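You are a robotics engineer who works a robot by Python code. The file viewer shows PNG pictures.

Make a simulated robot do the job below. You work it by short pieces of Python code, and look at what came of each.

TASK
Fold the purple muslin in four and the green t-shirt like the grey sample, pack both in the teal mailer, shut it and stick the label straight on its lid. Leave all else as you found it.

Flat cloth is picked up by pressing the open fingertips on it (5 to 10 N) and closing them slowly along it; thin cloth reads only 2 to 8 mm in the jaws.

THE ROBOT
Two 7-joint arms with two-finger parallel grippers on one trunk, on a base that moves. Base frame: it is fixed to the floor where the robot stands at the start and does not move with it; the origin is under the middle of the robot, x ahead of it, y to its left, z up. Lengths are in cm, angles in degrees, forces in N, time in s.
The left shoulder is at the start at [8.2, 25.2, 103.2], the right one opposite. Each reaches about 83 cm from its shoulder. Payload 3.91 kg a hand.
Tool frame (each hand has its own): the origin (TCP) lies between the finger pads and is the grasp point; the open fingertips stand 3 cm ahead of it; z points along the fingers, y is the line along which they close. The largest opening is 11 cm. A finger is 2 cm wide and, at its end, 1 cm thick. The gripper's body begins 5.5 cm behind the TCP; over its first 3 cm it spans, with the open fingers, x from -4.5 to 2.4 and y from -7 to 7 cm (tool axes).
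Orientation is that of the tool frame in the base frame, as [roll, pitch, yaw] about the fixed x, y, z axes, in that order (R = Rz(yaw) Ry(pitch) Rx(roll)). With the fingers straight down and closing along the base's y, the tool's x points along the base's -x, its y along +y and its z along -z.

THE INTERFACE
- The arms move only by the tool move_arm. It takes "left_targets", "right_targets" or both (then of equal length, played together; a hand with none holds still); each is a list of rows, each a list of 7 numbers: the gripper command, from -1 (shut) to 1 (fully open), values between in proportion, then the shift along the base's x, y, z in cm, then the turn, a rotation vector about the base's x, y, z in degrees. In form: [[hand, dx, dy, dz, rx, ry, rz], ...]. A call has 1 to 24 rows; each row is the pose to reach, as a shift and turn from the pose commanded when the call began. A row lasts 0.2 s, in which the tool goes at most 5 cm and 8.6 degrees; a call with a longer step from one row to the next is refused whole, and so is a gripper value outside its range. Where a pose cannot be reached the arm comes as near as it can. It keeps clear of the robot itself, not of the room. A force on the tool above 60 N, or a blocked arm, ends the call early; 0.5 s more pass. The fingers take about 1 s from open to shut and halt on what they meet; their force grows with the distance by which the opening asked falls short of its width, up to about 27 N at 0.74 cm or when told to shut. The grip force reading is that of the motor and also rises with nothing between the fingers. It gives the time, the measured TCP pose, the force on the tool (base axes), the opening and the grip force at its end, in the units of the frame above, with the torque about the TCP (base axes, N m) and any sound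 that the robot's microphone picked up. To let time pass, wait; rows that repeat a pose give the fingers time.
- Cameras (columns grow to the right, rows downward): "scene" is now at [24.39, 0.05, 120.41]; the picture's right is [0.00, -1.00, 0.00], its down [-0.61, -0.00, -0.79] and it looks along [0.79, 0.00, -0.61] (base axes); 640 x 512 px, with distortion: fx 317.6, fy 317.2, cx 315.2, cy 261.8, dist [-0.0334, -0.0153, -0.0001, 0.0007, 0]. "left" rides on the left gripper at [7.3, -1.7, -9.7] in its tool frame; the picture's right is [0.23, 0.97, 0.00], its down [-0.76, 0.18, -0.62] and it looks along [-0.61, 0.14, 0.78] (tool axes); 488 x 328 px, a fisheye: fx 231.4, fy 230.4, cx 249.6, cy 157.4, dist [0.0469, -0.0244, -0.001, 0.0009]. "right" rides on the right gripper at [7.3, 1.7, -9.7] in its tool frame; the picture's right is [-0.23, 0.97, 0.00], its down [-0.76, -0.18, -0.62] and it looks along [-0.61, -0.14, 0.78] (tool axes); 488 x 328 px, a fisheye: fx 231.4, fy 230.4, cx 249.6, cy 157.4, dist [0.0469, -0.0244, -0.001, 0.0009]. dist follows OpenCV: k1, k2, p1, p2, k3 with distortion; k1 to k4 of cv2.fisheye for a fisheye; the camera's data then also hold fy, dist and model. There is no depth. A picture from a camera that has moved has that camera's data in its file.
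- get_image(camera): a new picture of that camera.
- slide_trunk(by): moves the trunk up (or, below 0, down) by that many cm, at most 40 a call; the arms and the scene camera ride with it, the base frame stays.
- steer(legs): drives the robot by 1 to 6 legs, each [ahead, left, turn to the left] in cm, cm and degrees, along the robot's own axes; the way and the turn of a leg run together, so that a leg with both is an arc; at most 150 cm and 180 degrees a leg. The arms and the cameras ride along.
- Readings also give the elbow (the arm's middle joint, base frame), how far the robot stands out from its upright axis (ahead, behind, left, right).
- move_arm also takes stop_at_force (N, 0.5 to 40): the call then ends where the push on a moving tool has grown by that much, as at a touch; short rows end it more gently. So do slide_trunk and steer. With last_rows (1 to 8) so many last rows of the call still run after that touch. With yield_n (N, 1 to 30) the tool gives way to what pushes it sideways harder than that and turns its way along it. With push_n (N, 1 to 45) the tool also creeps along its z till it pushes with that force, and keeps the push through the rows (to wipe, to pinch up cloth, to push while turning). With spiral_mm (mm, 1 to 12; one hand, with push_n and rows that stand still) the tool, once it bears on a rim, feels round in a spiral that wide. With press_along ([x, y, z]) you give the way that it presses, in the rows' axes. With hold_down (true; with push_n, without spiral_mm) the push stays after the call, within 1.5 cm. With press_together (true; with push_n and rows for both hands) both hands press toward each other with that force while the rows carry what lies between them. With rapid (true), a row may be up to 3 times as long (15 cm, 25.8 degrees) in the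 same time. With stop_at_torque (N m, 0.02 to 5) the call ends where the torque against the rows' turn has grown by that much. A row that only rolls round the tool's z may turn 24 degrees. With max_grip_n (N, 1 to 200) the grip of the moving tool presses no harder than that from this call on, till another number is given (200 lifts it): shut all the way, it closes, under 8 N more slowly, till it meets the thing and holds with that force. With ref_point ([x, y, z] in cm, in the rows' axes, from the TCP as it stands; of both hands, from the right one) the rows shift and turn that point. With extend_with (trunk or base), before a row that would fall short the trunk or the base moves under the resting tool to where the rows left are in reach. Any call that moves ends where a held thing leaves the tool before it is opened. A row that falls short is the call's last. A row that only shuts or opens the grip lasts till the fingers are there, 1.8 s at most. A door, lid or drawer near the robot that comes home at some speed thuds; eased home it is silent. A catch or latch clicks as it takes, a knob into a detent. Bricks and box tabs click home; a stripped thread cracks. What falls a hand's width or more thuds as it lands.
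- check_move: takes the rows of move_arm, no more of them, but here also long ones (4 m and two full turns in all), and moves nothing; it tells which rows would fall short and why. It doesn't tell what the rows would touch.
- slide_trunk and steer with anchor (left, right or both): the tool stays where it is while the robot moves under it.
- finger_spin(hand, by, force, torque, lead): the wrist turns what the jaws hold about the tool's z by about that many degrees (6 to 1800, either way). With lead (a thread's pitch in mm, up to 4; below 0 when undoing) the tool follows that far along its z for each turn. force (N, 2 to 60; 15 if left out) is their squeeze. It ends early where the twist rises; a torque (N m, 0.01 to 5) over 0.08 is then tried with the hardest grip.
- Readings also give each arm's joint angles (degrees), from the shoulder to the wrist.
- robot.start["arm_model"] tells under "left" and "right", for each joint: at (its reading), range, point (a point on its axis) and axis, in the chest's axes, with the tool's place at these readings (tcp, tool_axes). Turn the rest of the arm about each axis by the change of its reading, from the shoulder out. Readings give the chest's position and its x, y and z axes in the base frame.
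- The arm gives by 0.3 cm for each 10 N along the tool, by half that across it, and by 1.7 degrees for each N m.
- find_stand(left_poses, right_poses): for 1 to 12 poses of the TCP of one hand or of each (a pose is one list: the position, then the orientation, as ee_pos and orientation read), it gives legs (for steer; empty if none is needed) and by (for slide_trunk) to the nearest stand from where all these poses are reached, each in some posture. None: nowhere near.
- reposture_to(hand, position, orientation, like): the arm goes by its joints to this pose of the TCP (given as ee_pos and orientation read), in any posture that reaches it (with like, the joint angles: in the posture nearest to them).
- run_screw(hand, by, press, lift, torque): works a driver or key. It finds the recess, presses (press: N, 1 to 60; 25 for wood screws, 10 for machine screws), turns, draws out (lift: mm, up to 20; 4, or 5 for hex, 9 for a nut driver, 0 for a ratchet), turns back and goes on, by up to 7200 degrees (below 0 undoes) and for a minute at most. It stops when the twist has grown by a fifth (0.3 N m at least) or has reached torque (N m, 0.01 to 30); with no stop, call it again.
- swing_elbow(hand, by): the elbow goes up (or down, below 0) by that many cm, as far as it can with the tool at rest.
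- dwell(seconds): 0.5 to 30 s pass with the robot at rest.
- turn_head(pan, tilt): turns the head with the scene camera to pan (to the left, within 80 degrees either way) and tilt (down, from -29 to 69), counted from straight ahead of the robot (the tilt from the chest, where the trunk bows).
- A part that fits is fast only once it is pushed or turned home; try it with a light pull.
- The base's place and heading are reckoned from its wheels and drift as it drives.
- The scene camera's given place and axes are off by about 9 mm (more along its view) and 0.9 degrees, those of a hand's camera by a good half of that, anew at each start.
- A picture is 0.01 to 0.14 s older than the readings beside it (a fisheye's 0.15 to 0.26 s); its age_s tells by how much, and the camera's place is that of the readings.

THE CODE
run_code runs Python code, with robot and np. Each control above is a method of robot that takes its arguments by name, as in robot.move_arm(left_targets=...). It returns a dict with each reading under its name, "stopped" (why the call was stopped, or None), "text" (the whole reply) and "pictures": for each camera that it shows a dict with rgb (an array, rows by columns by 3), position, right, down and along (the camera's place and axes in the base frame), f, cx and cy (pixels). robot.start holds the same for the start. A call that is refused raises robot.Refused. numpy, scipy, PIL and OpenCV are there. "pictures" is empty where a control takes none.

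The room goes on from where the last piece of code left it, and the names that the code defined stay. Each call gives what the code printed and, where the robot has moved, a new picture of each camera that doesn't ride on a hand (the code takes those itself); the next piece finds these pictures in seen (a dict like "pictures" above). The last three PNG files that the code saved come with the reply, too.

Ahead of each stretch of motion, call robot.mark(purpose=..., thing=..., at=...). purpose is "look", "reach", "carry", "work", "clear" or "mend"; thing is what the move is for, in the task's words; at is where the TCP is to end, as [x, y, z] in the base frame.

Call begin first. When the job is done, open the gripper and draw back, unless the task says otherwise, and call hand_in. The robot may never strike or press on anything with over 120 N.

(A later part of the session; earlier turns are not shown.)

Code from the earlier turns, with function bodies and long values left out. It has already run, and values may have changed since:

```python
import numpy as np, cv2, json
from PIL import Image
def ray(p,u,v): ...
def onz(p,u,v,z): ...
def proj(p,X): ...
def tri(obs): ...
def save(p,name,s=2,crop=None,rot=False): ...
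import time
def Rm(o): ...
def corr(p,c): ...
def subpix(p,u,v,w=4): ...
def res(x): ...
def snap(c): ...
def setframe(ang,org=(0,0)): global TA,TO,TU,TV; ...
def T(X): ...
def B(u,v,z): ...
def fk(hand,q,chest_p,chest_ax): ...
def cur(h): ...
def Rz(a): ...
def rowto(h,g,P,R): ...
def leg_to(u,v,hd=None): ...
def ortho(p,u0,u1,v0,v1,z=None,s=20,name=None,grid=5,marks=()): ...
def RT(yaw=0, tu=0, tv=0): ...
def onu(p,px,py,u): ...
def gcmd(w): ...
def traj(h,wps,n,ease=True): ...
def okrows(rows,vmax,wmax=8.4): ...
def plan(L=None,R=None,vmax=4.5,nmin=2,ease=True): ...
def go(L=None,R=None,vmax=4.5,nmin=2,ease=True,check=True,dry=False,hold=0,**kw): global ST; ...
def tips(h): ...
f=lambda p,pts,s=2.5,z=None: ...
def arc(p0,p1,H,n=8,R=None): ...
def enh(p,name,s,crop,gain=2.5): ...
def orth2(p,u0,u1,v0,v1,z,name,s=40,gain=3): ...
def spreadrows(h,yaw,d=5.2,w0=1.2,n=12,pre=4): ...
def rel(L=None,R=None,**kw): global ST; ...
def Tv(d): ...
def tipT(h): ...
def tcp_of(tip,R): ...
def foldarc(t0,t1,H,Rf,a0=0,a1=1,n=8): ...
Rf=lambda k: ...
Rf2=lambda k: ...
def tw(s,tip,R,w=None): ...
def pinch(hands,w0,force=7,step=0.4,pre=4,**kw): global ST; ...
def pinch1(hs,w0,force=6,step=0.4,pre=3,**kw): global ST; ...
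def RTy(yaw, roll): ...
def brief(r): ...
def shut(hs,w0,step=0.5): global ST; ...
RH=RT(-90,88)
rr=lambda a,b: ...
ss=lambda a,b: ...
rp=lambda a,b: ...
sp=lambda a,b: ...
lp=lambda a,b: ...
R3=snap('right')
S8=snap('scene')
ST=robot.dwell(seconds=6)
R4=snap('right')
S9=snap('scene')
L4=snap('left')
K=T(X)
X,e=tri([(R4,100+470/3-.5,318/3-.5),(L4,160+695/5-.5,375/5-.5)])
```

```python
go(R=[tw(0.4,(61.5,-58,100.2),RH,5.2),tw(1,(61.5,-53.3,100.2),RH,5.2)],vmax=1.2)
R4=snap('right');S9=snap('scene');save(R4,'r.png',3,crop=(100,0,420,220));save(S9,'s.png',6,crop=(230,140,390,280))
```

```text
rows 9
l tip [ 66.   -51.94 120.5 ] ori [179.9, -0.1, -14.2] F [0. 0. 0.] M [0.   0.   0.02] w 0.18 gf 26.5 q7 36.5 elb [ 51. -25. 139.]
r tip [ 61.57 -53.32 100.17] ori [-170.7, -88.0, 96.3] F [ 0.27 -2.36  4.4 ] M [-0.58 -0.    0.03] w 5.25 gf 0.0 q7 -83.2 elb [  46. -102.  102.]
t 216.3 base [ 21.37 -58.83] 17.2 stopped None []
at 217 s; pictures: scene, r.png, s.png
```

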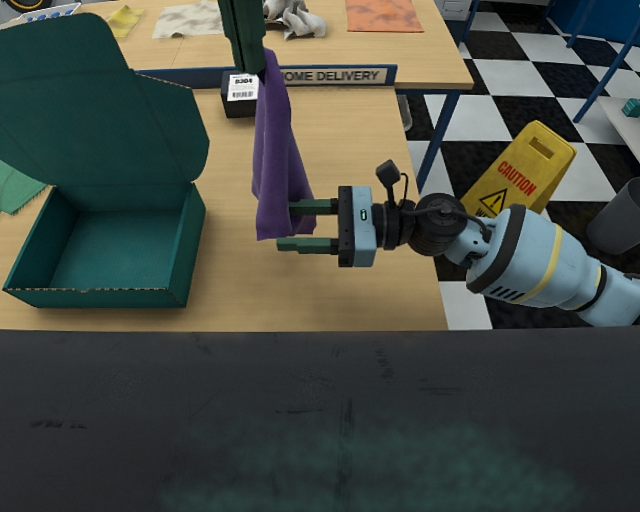

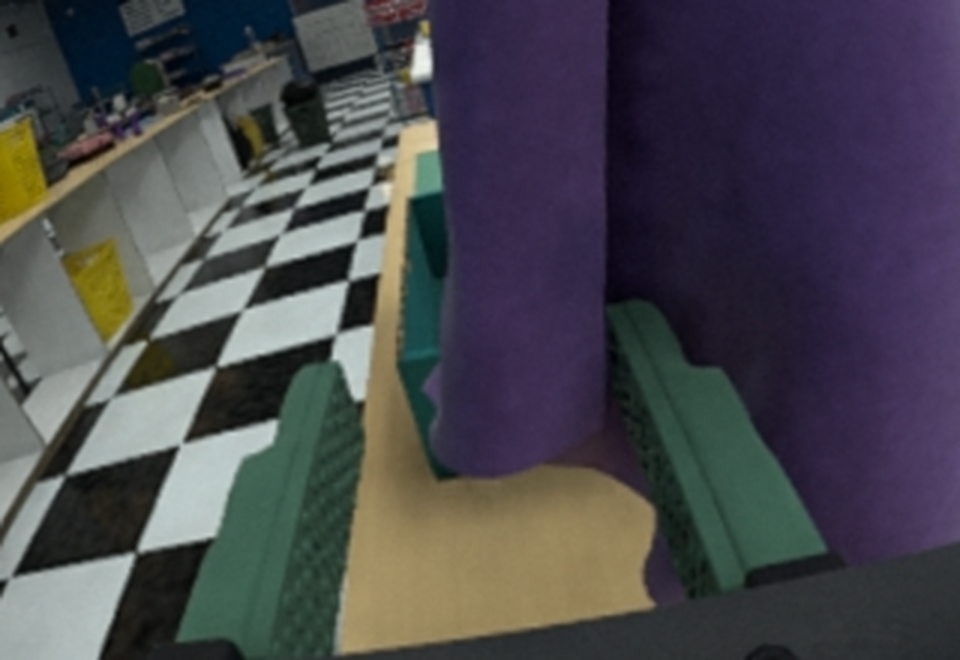

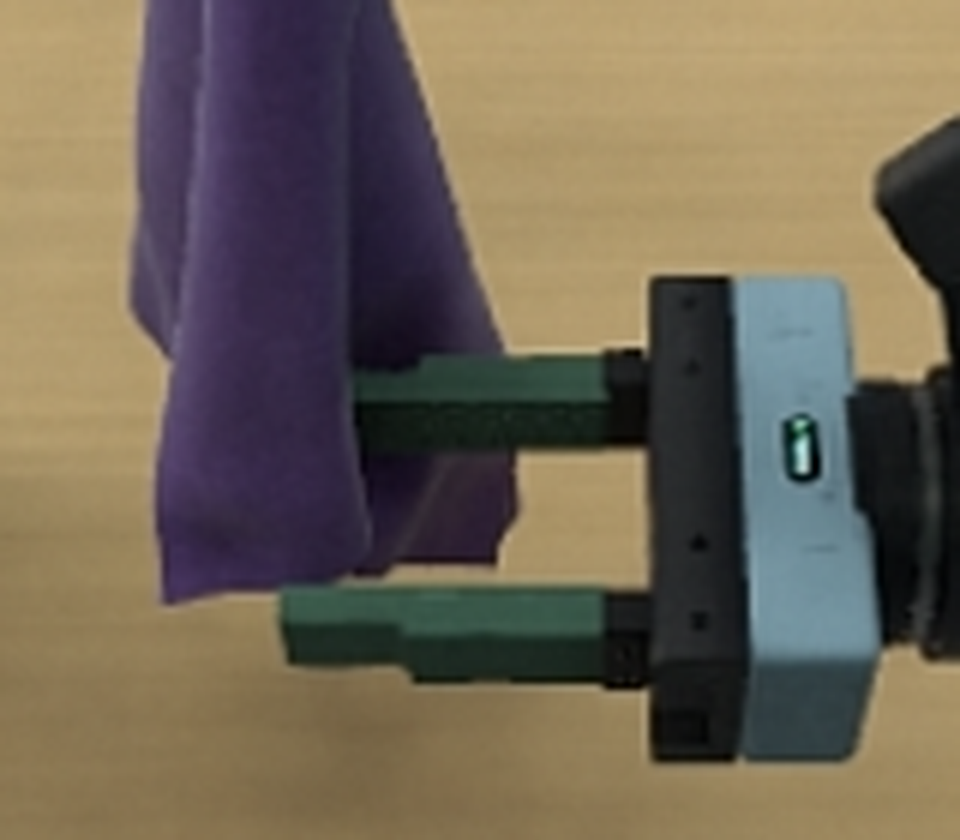

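```python
go(R=[tw(1,(61.9,-52.9,100.2),RH,4.2)],vmax=1.2)
shut(['right'],4.2,step=0.7)
R4=snap('right');save(R4,'a.png',3,crop=(100,0,420,220))
if ST['right_gripper_width']>0.1:
    go(L=[tw(1,(66,-47,116),RT(95,-20))],R=[tw(0.5,(63,-61,105),RT(-90,65)),tw(1,(66,-66.5,115),RT(-90,30))],vmax=2.5)
R4=snap('right');S9=snap('scene');L4=snap('left');save(S9,'s.png',3,crop=(130,0,500,340));
Image.fromarray(np.hstack([L4['rgb'],R4['rgb']])).resize((1464,492),Image.LANCZOS).save('b.png')
```

```text
rows 2
l tip [ 66.   -51.95 120.5 ] ori [179.9, -0.1, -14.2] F [ 0.1  -0.03  0.3 ] M [0.02 0.02 0.02] w 0.18 gf 26.3 q7 36.5 elb [ 51. -25. 139.]
r tip [ 61.89 -52.89 100.16] ori [174.6, -88.0, 111.1] F [ 0.43 -2.92  4.4 ] M [-0.59 -0.01  0.06] w 4.25 gf 0.0 q7 -83.4 elb [  46. -101.  102.]
t 218.1 base [ 21.37 -58.83] 17.2 stopped None []
l tip [ 66.   -51.94 120.5 ] ori [179.9, -0.1, -14.2] F [0.22 0.04 0.1 ] M [-0.    0.02  0.02] w 0.18 gf 27.3 q7 36.5 elb [ 51. -25. 139.]
r tip [ 61.9  -52.88 100.18] ori [174.9, -88.0, 110.8] F [ 0.43 -2.92  4.4 ] M [-0.58 -0.    0.04] w 0.22 gf 5.4 q7 -83.4 elb [  46. -101.  102.]
t 230.0 base [ 21.38 -58.83] 17.2 stopped None []
rows 13
l tip [ 66.06 -47.05 116.04] ori [178.5, -20.1, -69.2] F [ 0.19 -0.05  0.3 ] M [0.04 0.01 0.  ] w 0.18 gf 26.9 q7 -22.1 elb [ 50. -14. 131.]
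r tip [ 65.97 -66.49 115.07] ori [-179.9, -29.8, 105.5] F [-0.23 -1.18  0.4 ] M [ 0.1  -0.03 -0.03] w 0.22 gf 5.0 q7 -26.3 elb [  51. -104.  130.]
t 233.0 base [ 21.37 -58.83] 17.2 stopped None []
at 234 s; pictures: scene, a.png, s.png, b.png
```

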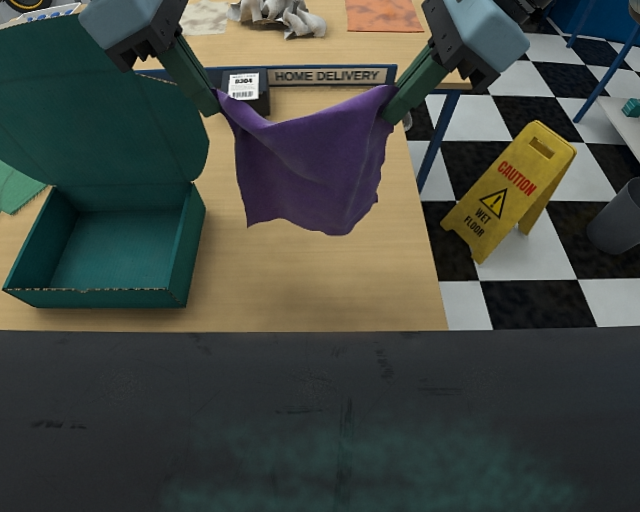

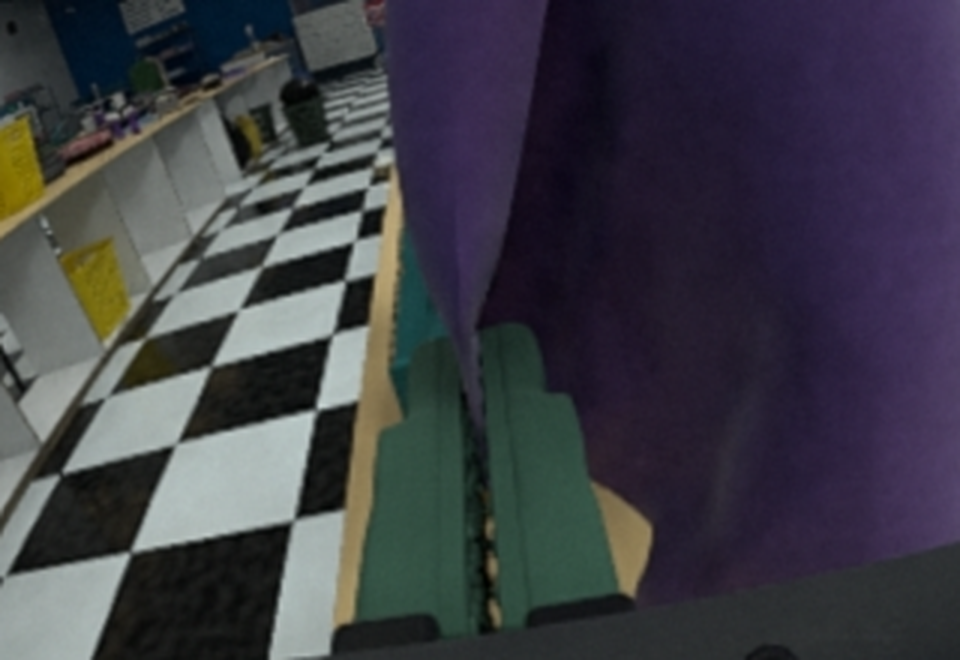

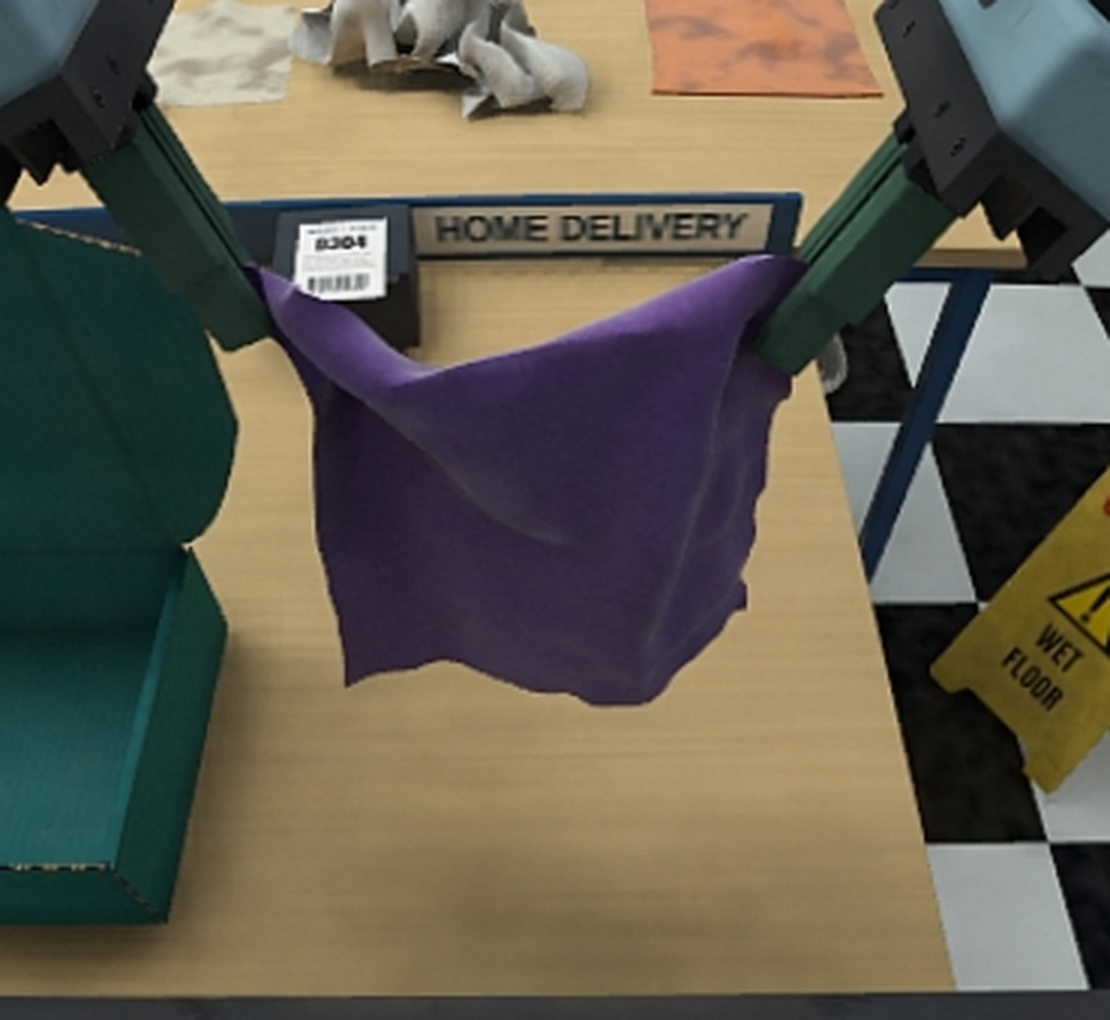

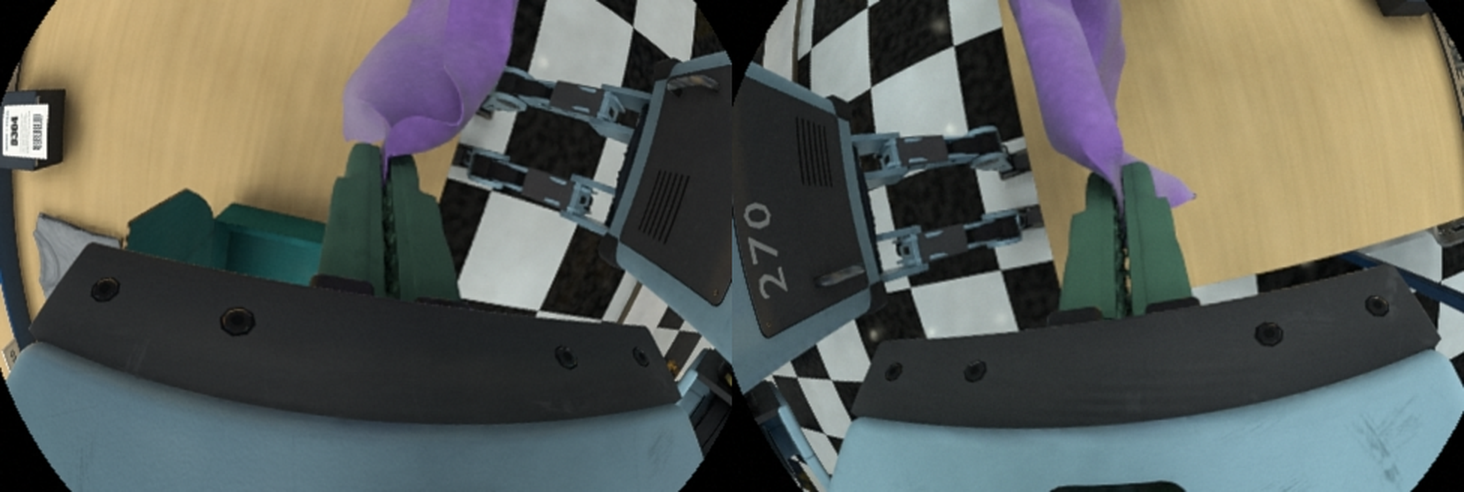

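```python
def pair(c,ang,sep,z,ll=0,lr=0):
    d=np.array([-np.sin(np.radians(ang)),np.cos(np.radians(ang)),0])
    Z=Rz(ang); c=np.array([c[0],c[1],z])
    return (c+d*sep/2,Z@RT(92,-ll)),(c-d*sep/2,Z@RT(-90,lr))
def chk(LL,RR):
    a={}
    if LL: a['left_targets']=[rowto('left',-1,B(*tcp_of(p,R)),R) for p,R in LL]
    if RR: a['right_targets']=[rowto('right',-1,B(*tcp_of(p,R)),R) for p,R in RR]
    return robot.check_move(**a)['text']
for v0 in (-70,-66,-63):
    P=[pair((67,-62),-45,22.5,112,10,15),pair((68,v0),-90,22.5,109),pair((68,v0+15.5),-90,22.5,94.5),pair((68,v0+5),-90,22.5,83.3)]
    print(v0,chk([p[0] for p in P],[p[1] for p in P]))
```

```text
-70 left hand would fall short: row 2, 3, 4 (row 2: the arm would meet the robot's body; short by 5.8 cm and 16.0 degrees; the last pose is in reach with the trunk moved by -5.0 cm; with extend_with the robot looks for a place from which the rows are in reach)
-66 left hand would fall short: row 2 (row 2: the arm would meet the robot's body; short by 2.2 cm and 8.0 degrees; another posture of the arm reaches the last pose; with extend_with the robot looks for a place from which the rows are in reach)
-63 every row is in reach
at 234 s; pictures: scene
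```

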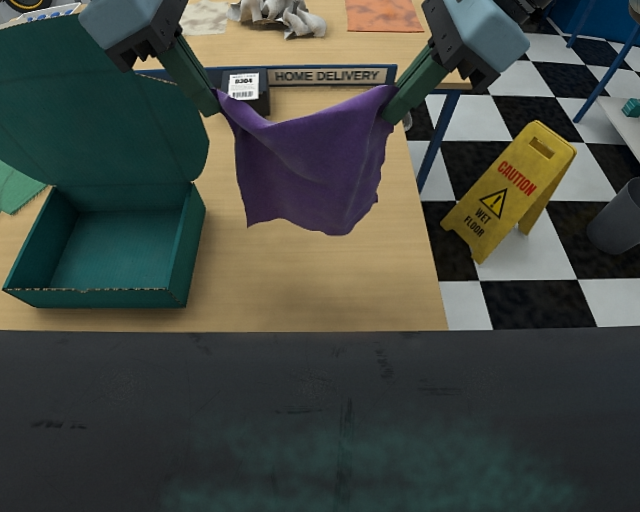

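```python
robot.mark(purpose='carry',thing='purple muslin',at=list(B(79.2,-55,97.5)))
ST=robot.steer(legs=[[0.5,-7,0]]);brief(ST)
def gopair(keys,**kw):
    L=[];R=[]
    for s,*a in keys:
        (pl,Rl),(pr,Rr)=pair(*a);L.append(tw(s,pl,Rl));R.append(tw(s,pr,Rr))
    return go(L=L,R=R,**kw)
gopair([(0.5,(67,-67),-45,22,113,10,15),(1,(68,-71),-90,22.6,110)],vmax=3)
time.sleep(1.5)
R4=snap('right');S9=snap('scene');L4=snap('left');save(S9,'s.png',3,crop=(130,0,500,340));
Image.fromarray(np.hstack([L4['rgb'],R4['rgb']])).resize((1464,492),Image.LANCZOS).save('b.png')
```

```text
l tip [ 66.71 -53.99 116.04] ori [178.4, -20.0, -69.2] F [-0.08 -0.29  0.4 ] M [0.05 0.01 0.02] w 0.18 gf 27.4 q7 -21.9 elb [ 50. -21. 131.]
r tip [ 66.69 -73.43 115.02] ori [180.0, -29.9, 105.5] F [-0.54 -1.2   0.6 ] M [ 0.08 -0.04 -0.05] w 0.22 gf 5.5 q7 -26.3 elb [  51. -111.  130.]
t 236.0 base [ 21.96 -65.53] 17.0 stopped None []
rows 18
l tip [ 79.27 -70.97 109.98] ori [-179.8, 0.0, -162.4] F [-0.17  0.15  0.1 ] M [-0.02 -0.02  0.02] w 0.18 gf 26.6 q7 -131.8 elb [ 56. -51. 128.]
r tip [ 56.62 -70.91 110.05] ori [-179.8, 0.0, 15.8] F [-0.24 -0.87 -0.2 ] M [ 0.12 -0.04  0.  ] w 0.22 gf 5.4 q7 86.6 elb [  52. -101.  140.]
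t 241.0 base [ 21.97 -65.54] 17.0 stopped None []
at 243 s; pictures: scene, s.png, b.png
```

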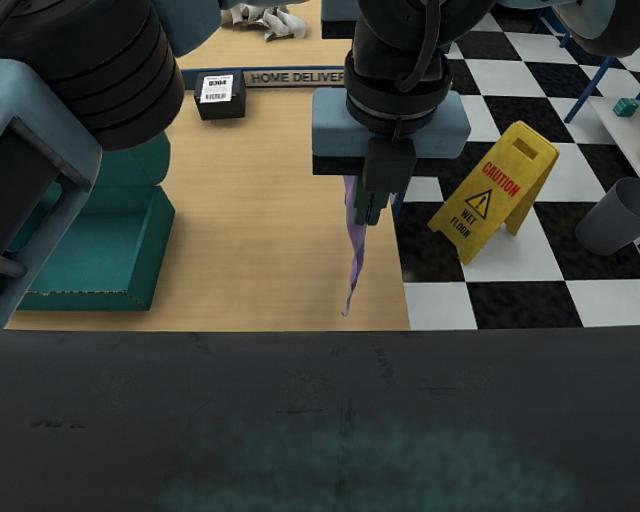

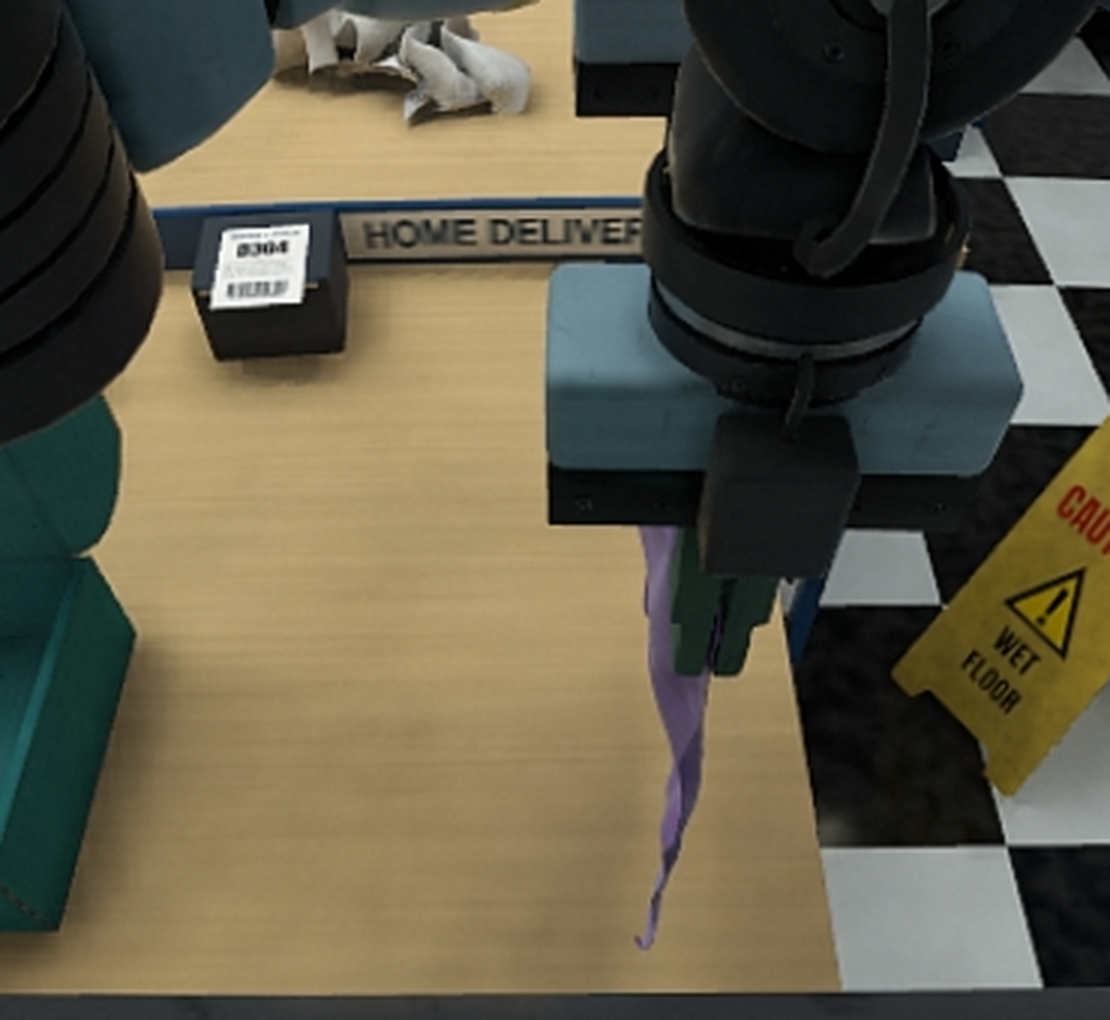

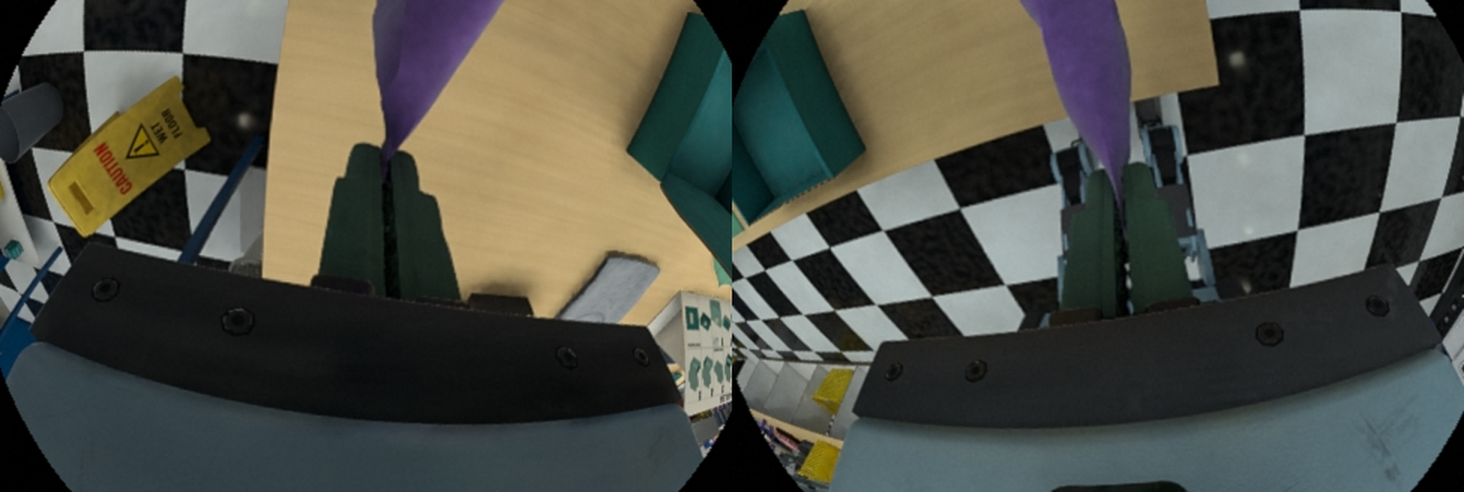

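```python
gopair([(0.2,(68,-70),-90,23.2,107),(0.5,(68,-63.5),-90,23.3,103),(1,(68,-54.5),-90,23.3,94.5)],vmax=2)
R4=snap('right');S9=snap('scene');L4=snap('left');save(S9,'s.png',3,crop=(130,0,500,340));
Image.fromarray(np.hstack([L4['rgb'],R4['rgb']])).resize((1464,492),Image.LANCZOS).save('b.png')
ortho(S9,48,88,-80,-40,z=82.2,s=22,name='o.png');
```

```text
rows 22
l tip [ 79.68 -54.39  94.53] ori [-179.9, 0.1, -162.2] F [ 0.17 -0.15  0.3 ] M [0.01 0.01 0.02] w 0.18 gf 27.4 q7 -128.3 elb [ 58. -33. 121.]
r tip [ 56.45 -54.54  94.46] ori [179.7, -0.1, 15.5] F [-0.69 -0.22  0.4 ] M [ 0.02 -0.09  0.  ] w 0.22 gf 5.5 q7 97.2 elb [ 57. -82. 131.]
t 247.4 base [ 21.97 -65.54] 17.0 stopped None []
at 248 s; pictures: scene, s.png, b.png, o.png
```

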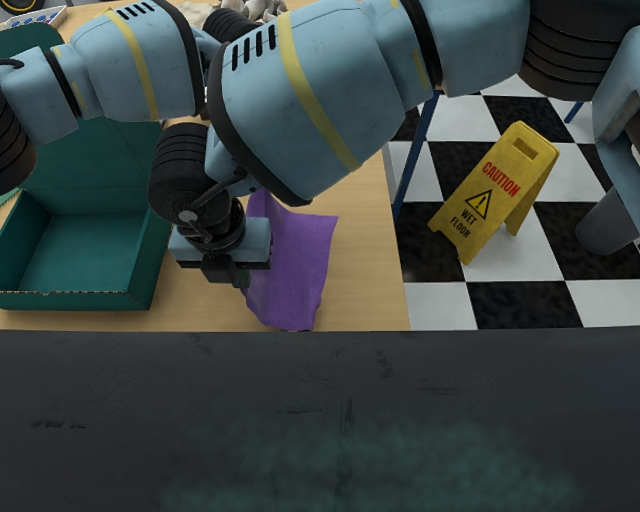

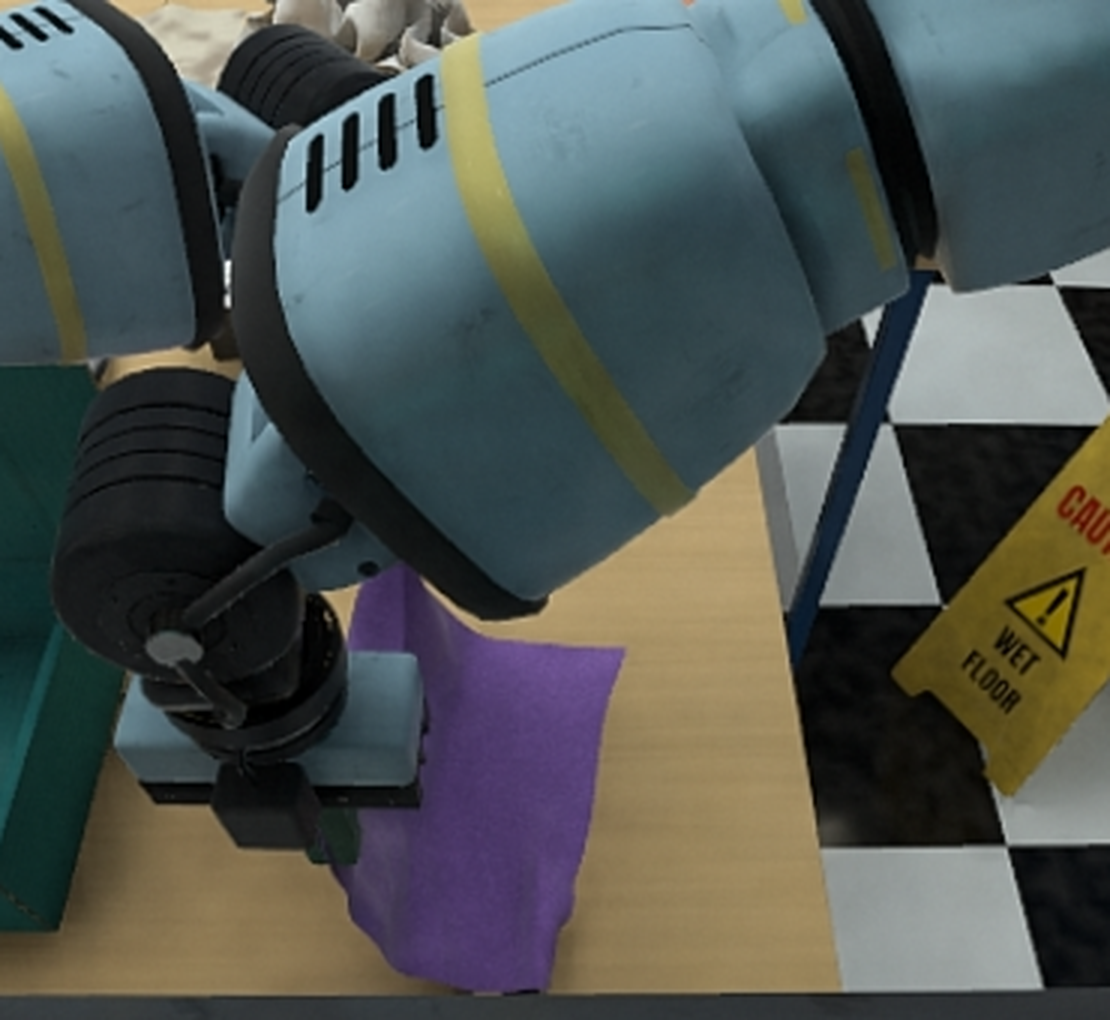

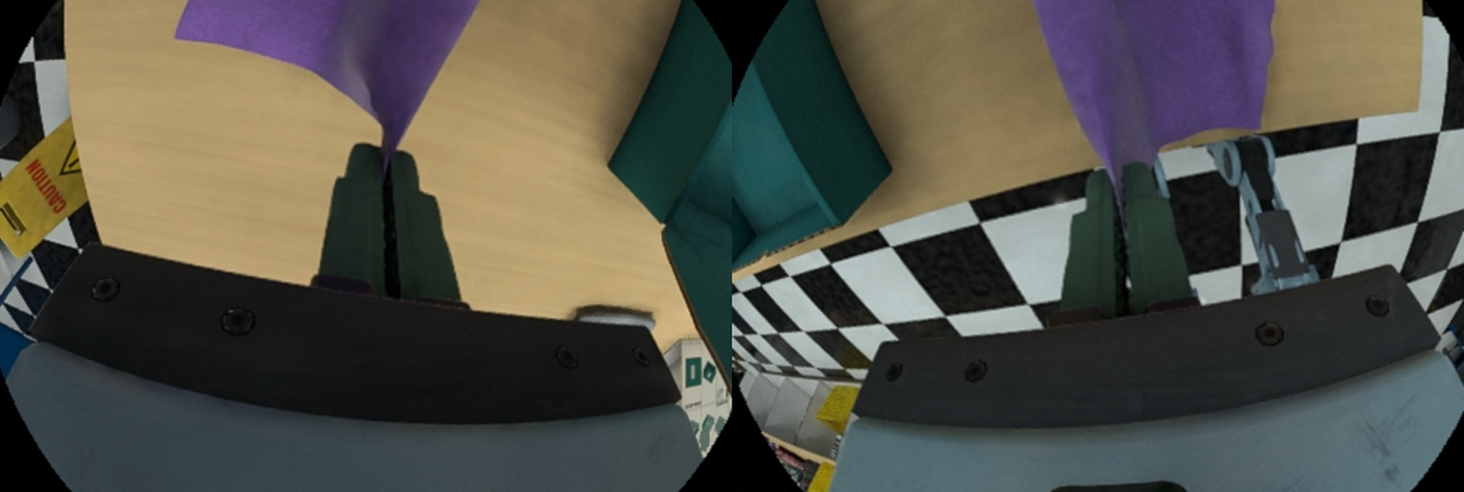

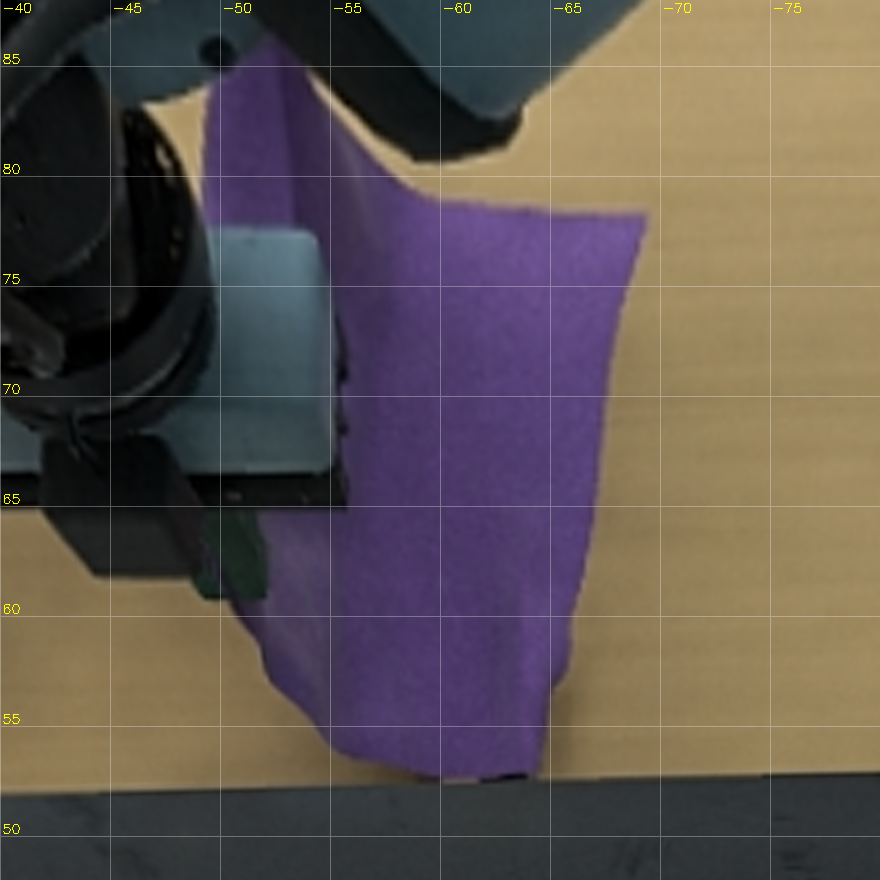

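```python
RL=RT(-5);RR=RT(-187)
robot.mark(purpose='work',thing='purple muslin',at=list(B(77.7,-68,86.3)))
go(L=[tw(0.25,(79.3,-55,93.6),RL),tw(0.62,(78.6,-63.5,90.3),RL),tw(1,(77.7,-68,83.4),RL)],
   R=[tw(0.25,(56.1,-52.2,90.6),RR),tw(0.62,(55.7,-57.3,87.8),RR),tw(1,(55.2,-60.6,83.0),RR)],vmax=2)
R4=snap('right');S9=snap('scene');L4=snap('left')
orth2(L4,66,84,-74,-50,82.5,'l.png',s=36,gain=2);orth2(R4,48,66,-72,-48,82.3,'r.png',s=36,gain=2)
ortho(S9,48,88,-80,-40,z=82.2,s=22,name='o.png');
```

```text
rows 24
l tip [ 77.7  -68.1   83.36] ori [179.6, -0.3, -169.3] F [ 0.25  0.14 -0.3 ] M [-0.05  0.02  0.05] w 0.18 gf 27.3 q7 -133.9 elb [ 57. -47. 114.]
r tip [ 55.17 -60.56  83.  ] ori [-179.9, 0.1, 8.6] F [-0.85 -0.8   0.  ] M [ 0.1  -0.12 -0.01] w 0.22 gf 6.2 q7 113.1 elb [ 59. -84. 125.]
t 252.8 base [ 21.97 -65.54] 17.0 stopped None []
at 253 s; pictures: scene, l.png, r.png, o.png
```

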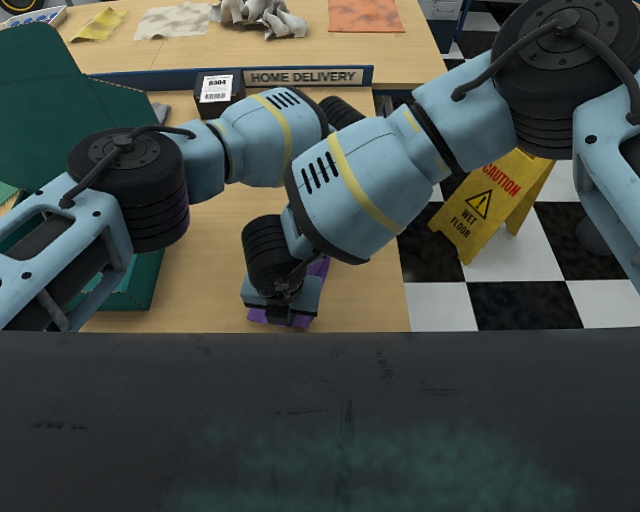

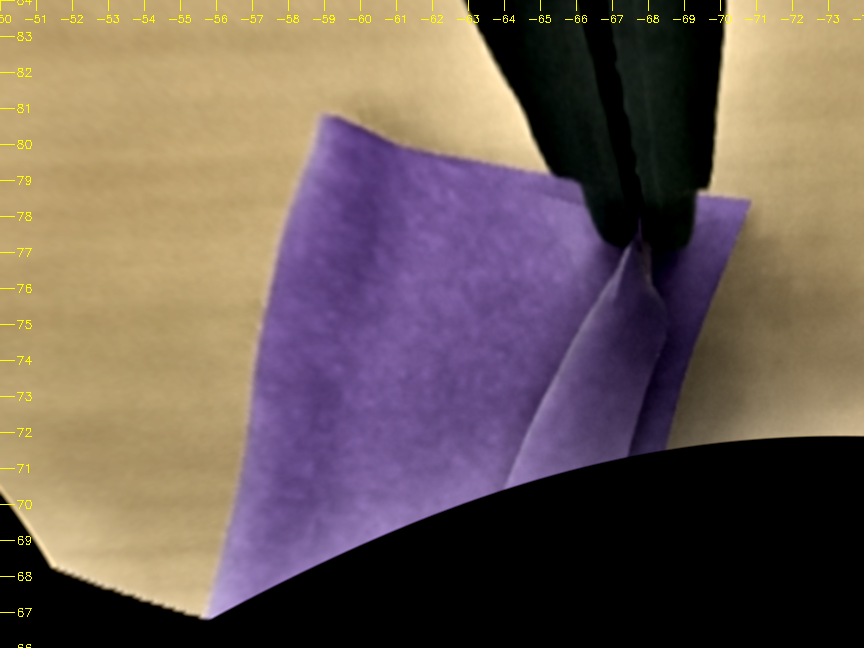

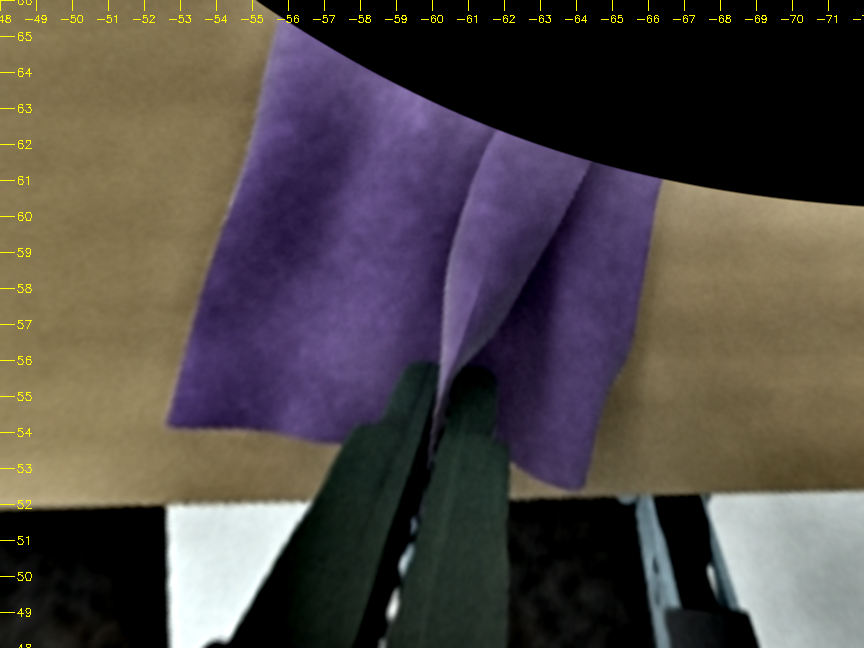

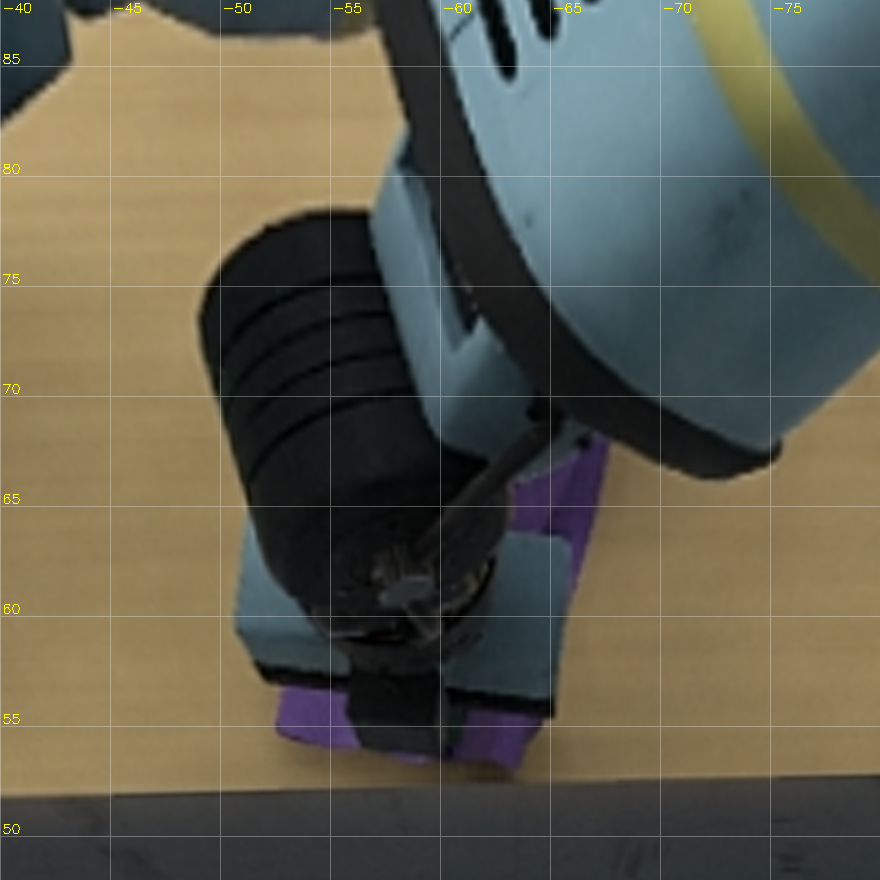

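```python
print(brief(ST))
p=snap('scene'); save(p,'s.png',2)
```

```text
l tip [ 77.7  -68.1   83.36] ori [179.6, -0.3, -169.3] F [ 0.25  0.14 -0.3 ] M [-0.05  0.02  0.05] w 0.18 gf 27.3 q7 -133.9 elb [ 57. -47. 114.]
r tip [ 55.17 -60.56  83.  ] ori [-179.9, 0.1, 8.6] F [-0.85 -0.8   0.  ] M [ 0.1  -0.12 -0.01] w 0.22 gf 6.2 q7 113.1 elb [ 59. -84. 125.]
t 252.8 base [ 21.97 -65.54] 17.0 stopped None []
None
at 253 s; pictures: s.png
```

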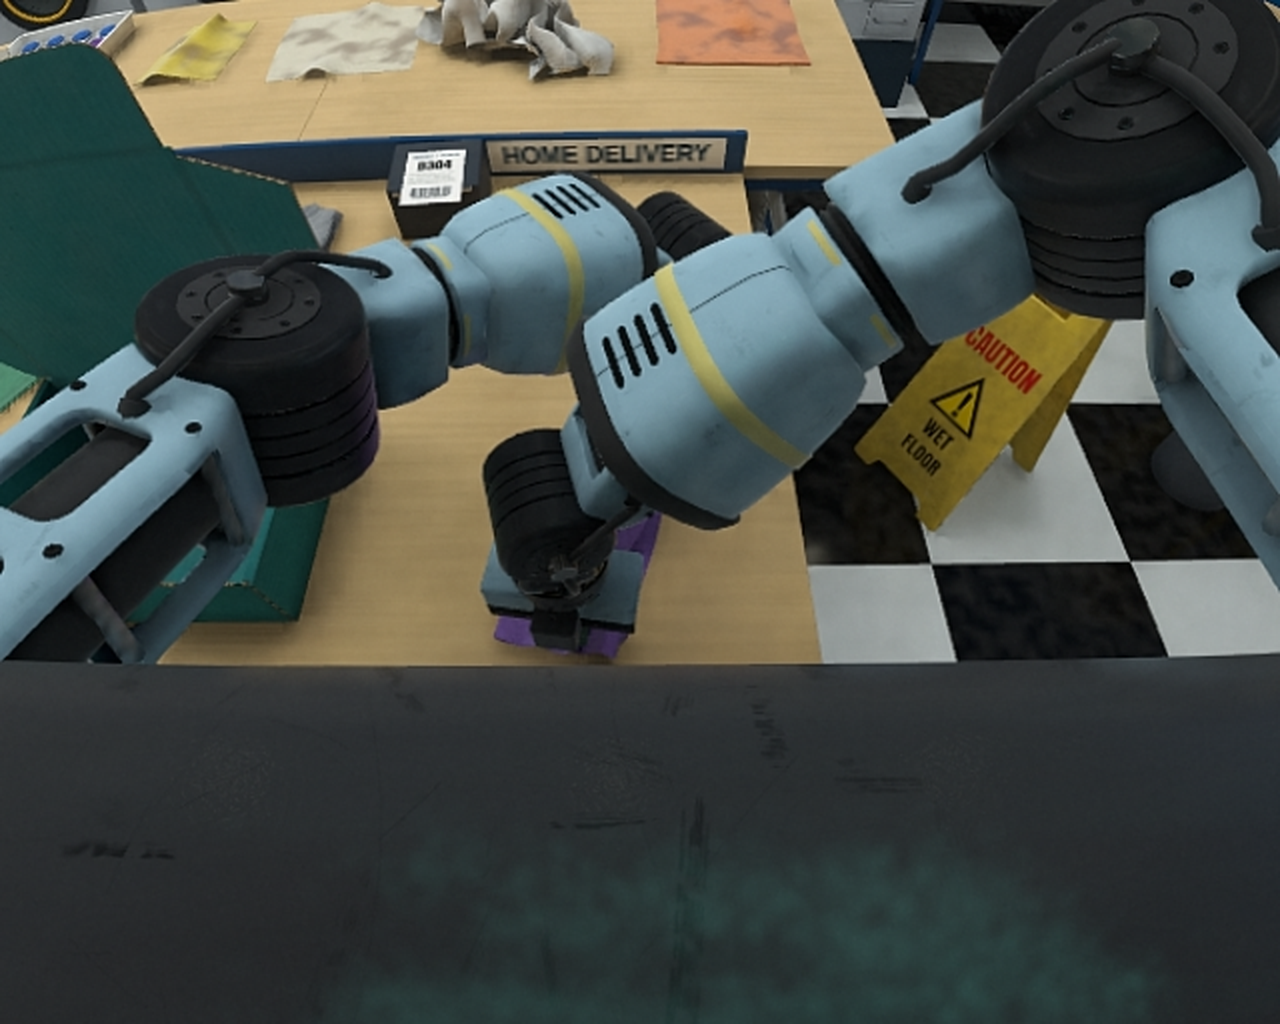

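```python
pl=snap('left'); pr=snap('right'); save(pl,'l.png',2.5); save(pr,'r.png',2.5)
```

```text
at 253 s; pictures: l.png, r.png
```

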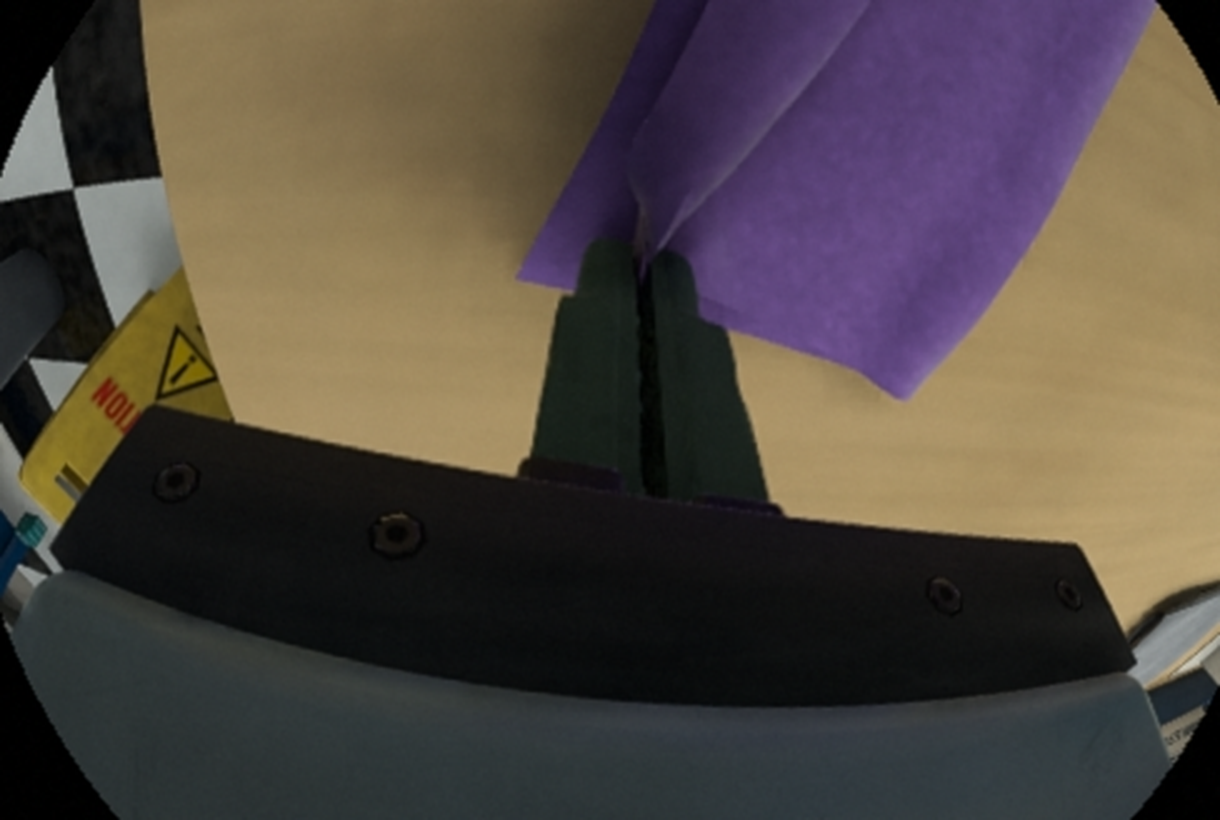

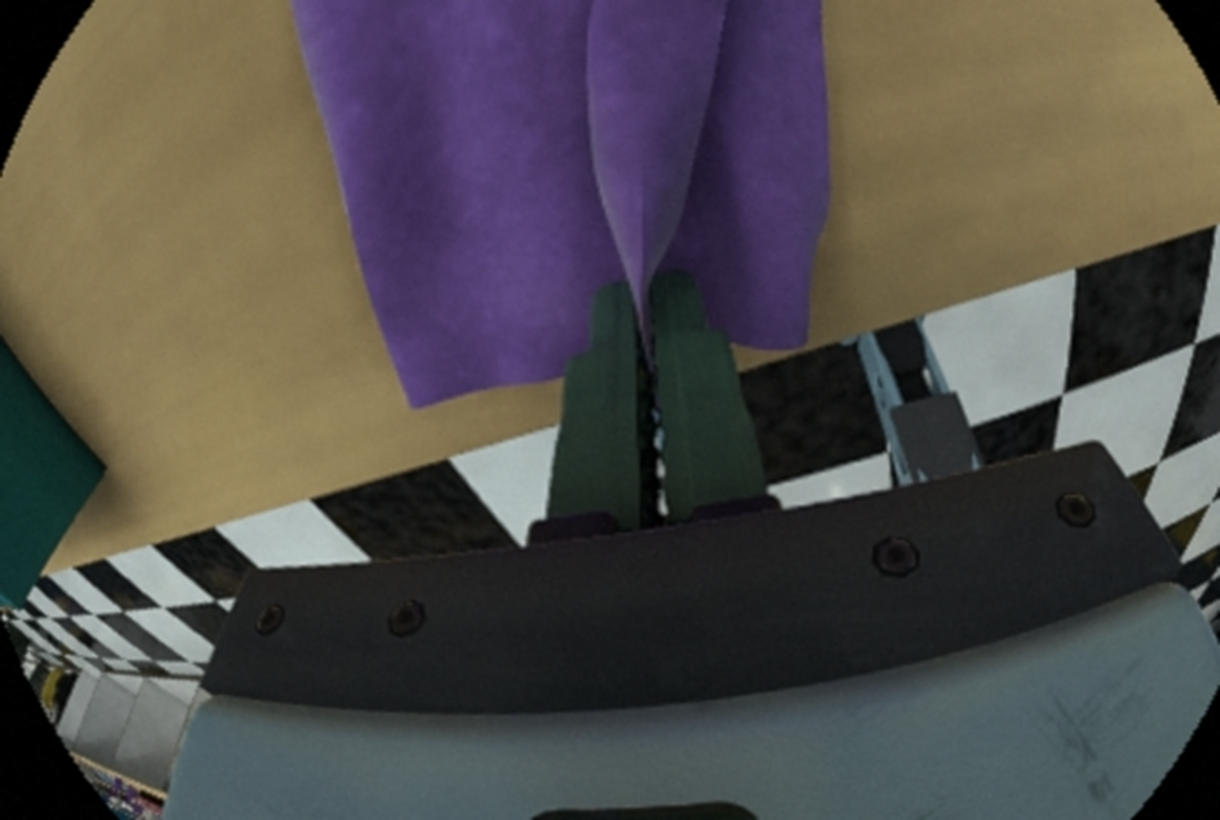

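```python
d=np.array([-0.2,-0.98])
def rw(w,s,z,du=0): return (w,float(s*d[0]+du),float(s*d[1]),z)
robot.mark(purpose='work',thing='purple muslin',at=list(map(float,B(76.9,-73,88))))
Lr=[rw(0,0.7,-0.05,0.2),rw(0,1.3,-0.1,0.4),rw(1.4,1.3,-0.1,0.4),rw(1.4,1.5,-0.1,0.4),rw(1.4,2.3,-0.1,0.4),rw(1.4,3.2,-0.1,0.4),rw(1.4,4.2,-0.1,0.4),rw(1.4,5.2,0.1,0.4),rw(1.6,6.0,1.0,0.4),rw(2.0,6.3,3,0.4),rw(2.5,5.5,6,0.4),rw(3,4,9,0.4)]
Rr=[rw(0,0.2,0.1),rw(0,0.4,0.2),rw(1.6,0.4,0.2),rw(1.6,0.8,0.2),rw(1.6,1.8,0.2),rw(1.6,3.0,0.2),rw(1.6,4.2,0.2),rw(1.6,5.4,0.3),rw(1.6,6.6,1.0),rw(2.0,7.2,3),rw(2.5,6.5,6),rw(3,5,9)]
rel(L=Lr,R=Rr)
pl=snap('left'); pr=snap('right'); save(pl,'l.png',2.5); save(pr,'r.png',2.5)
```

```text
l tip [ 77.26 -72.3   83.28] ori [179.7, -0.4, -169.2] F [0.12 0.07 0.  ] M [-0.    0.02  0.  ] w 1.37 gf 0.0 q7 -137.9 elb [ 55. -53. 113.]
r tip [ 53.99 -65.86  83.31] ori [-179.9, 0.0, 8.7] F [-0.52 -0.37  0.  ] M [ 0.05 -0.05  0.  ] w 1.63 gf 0.1 q7 117.8 elb [ 59. -88. 126.]
t 260.0 base [ 21.97 -65.54] 17.0 stopped None ["left hand out of reach, approached as far as the arm can: row 8 (row 8: the arm would meet the robot's body; short by 0.9 cm and 0.0 degrees)"]
at 260 s; pictures: scene, l.png, r.png
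```

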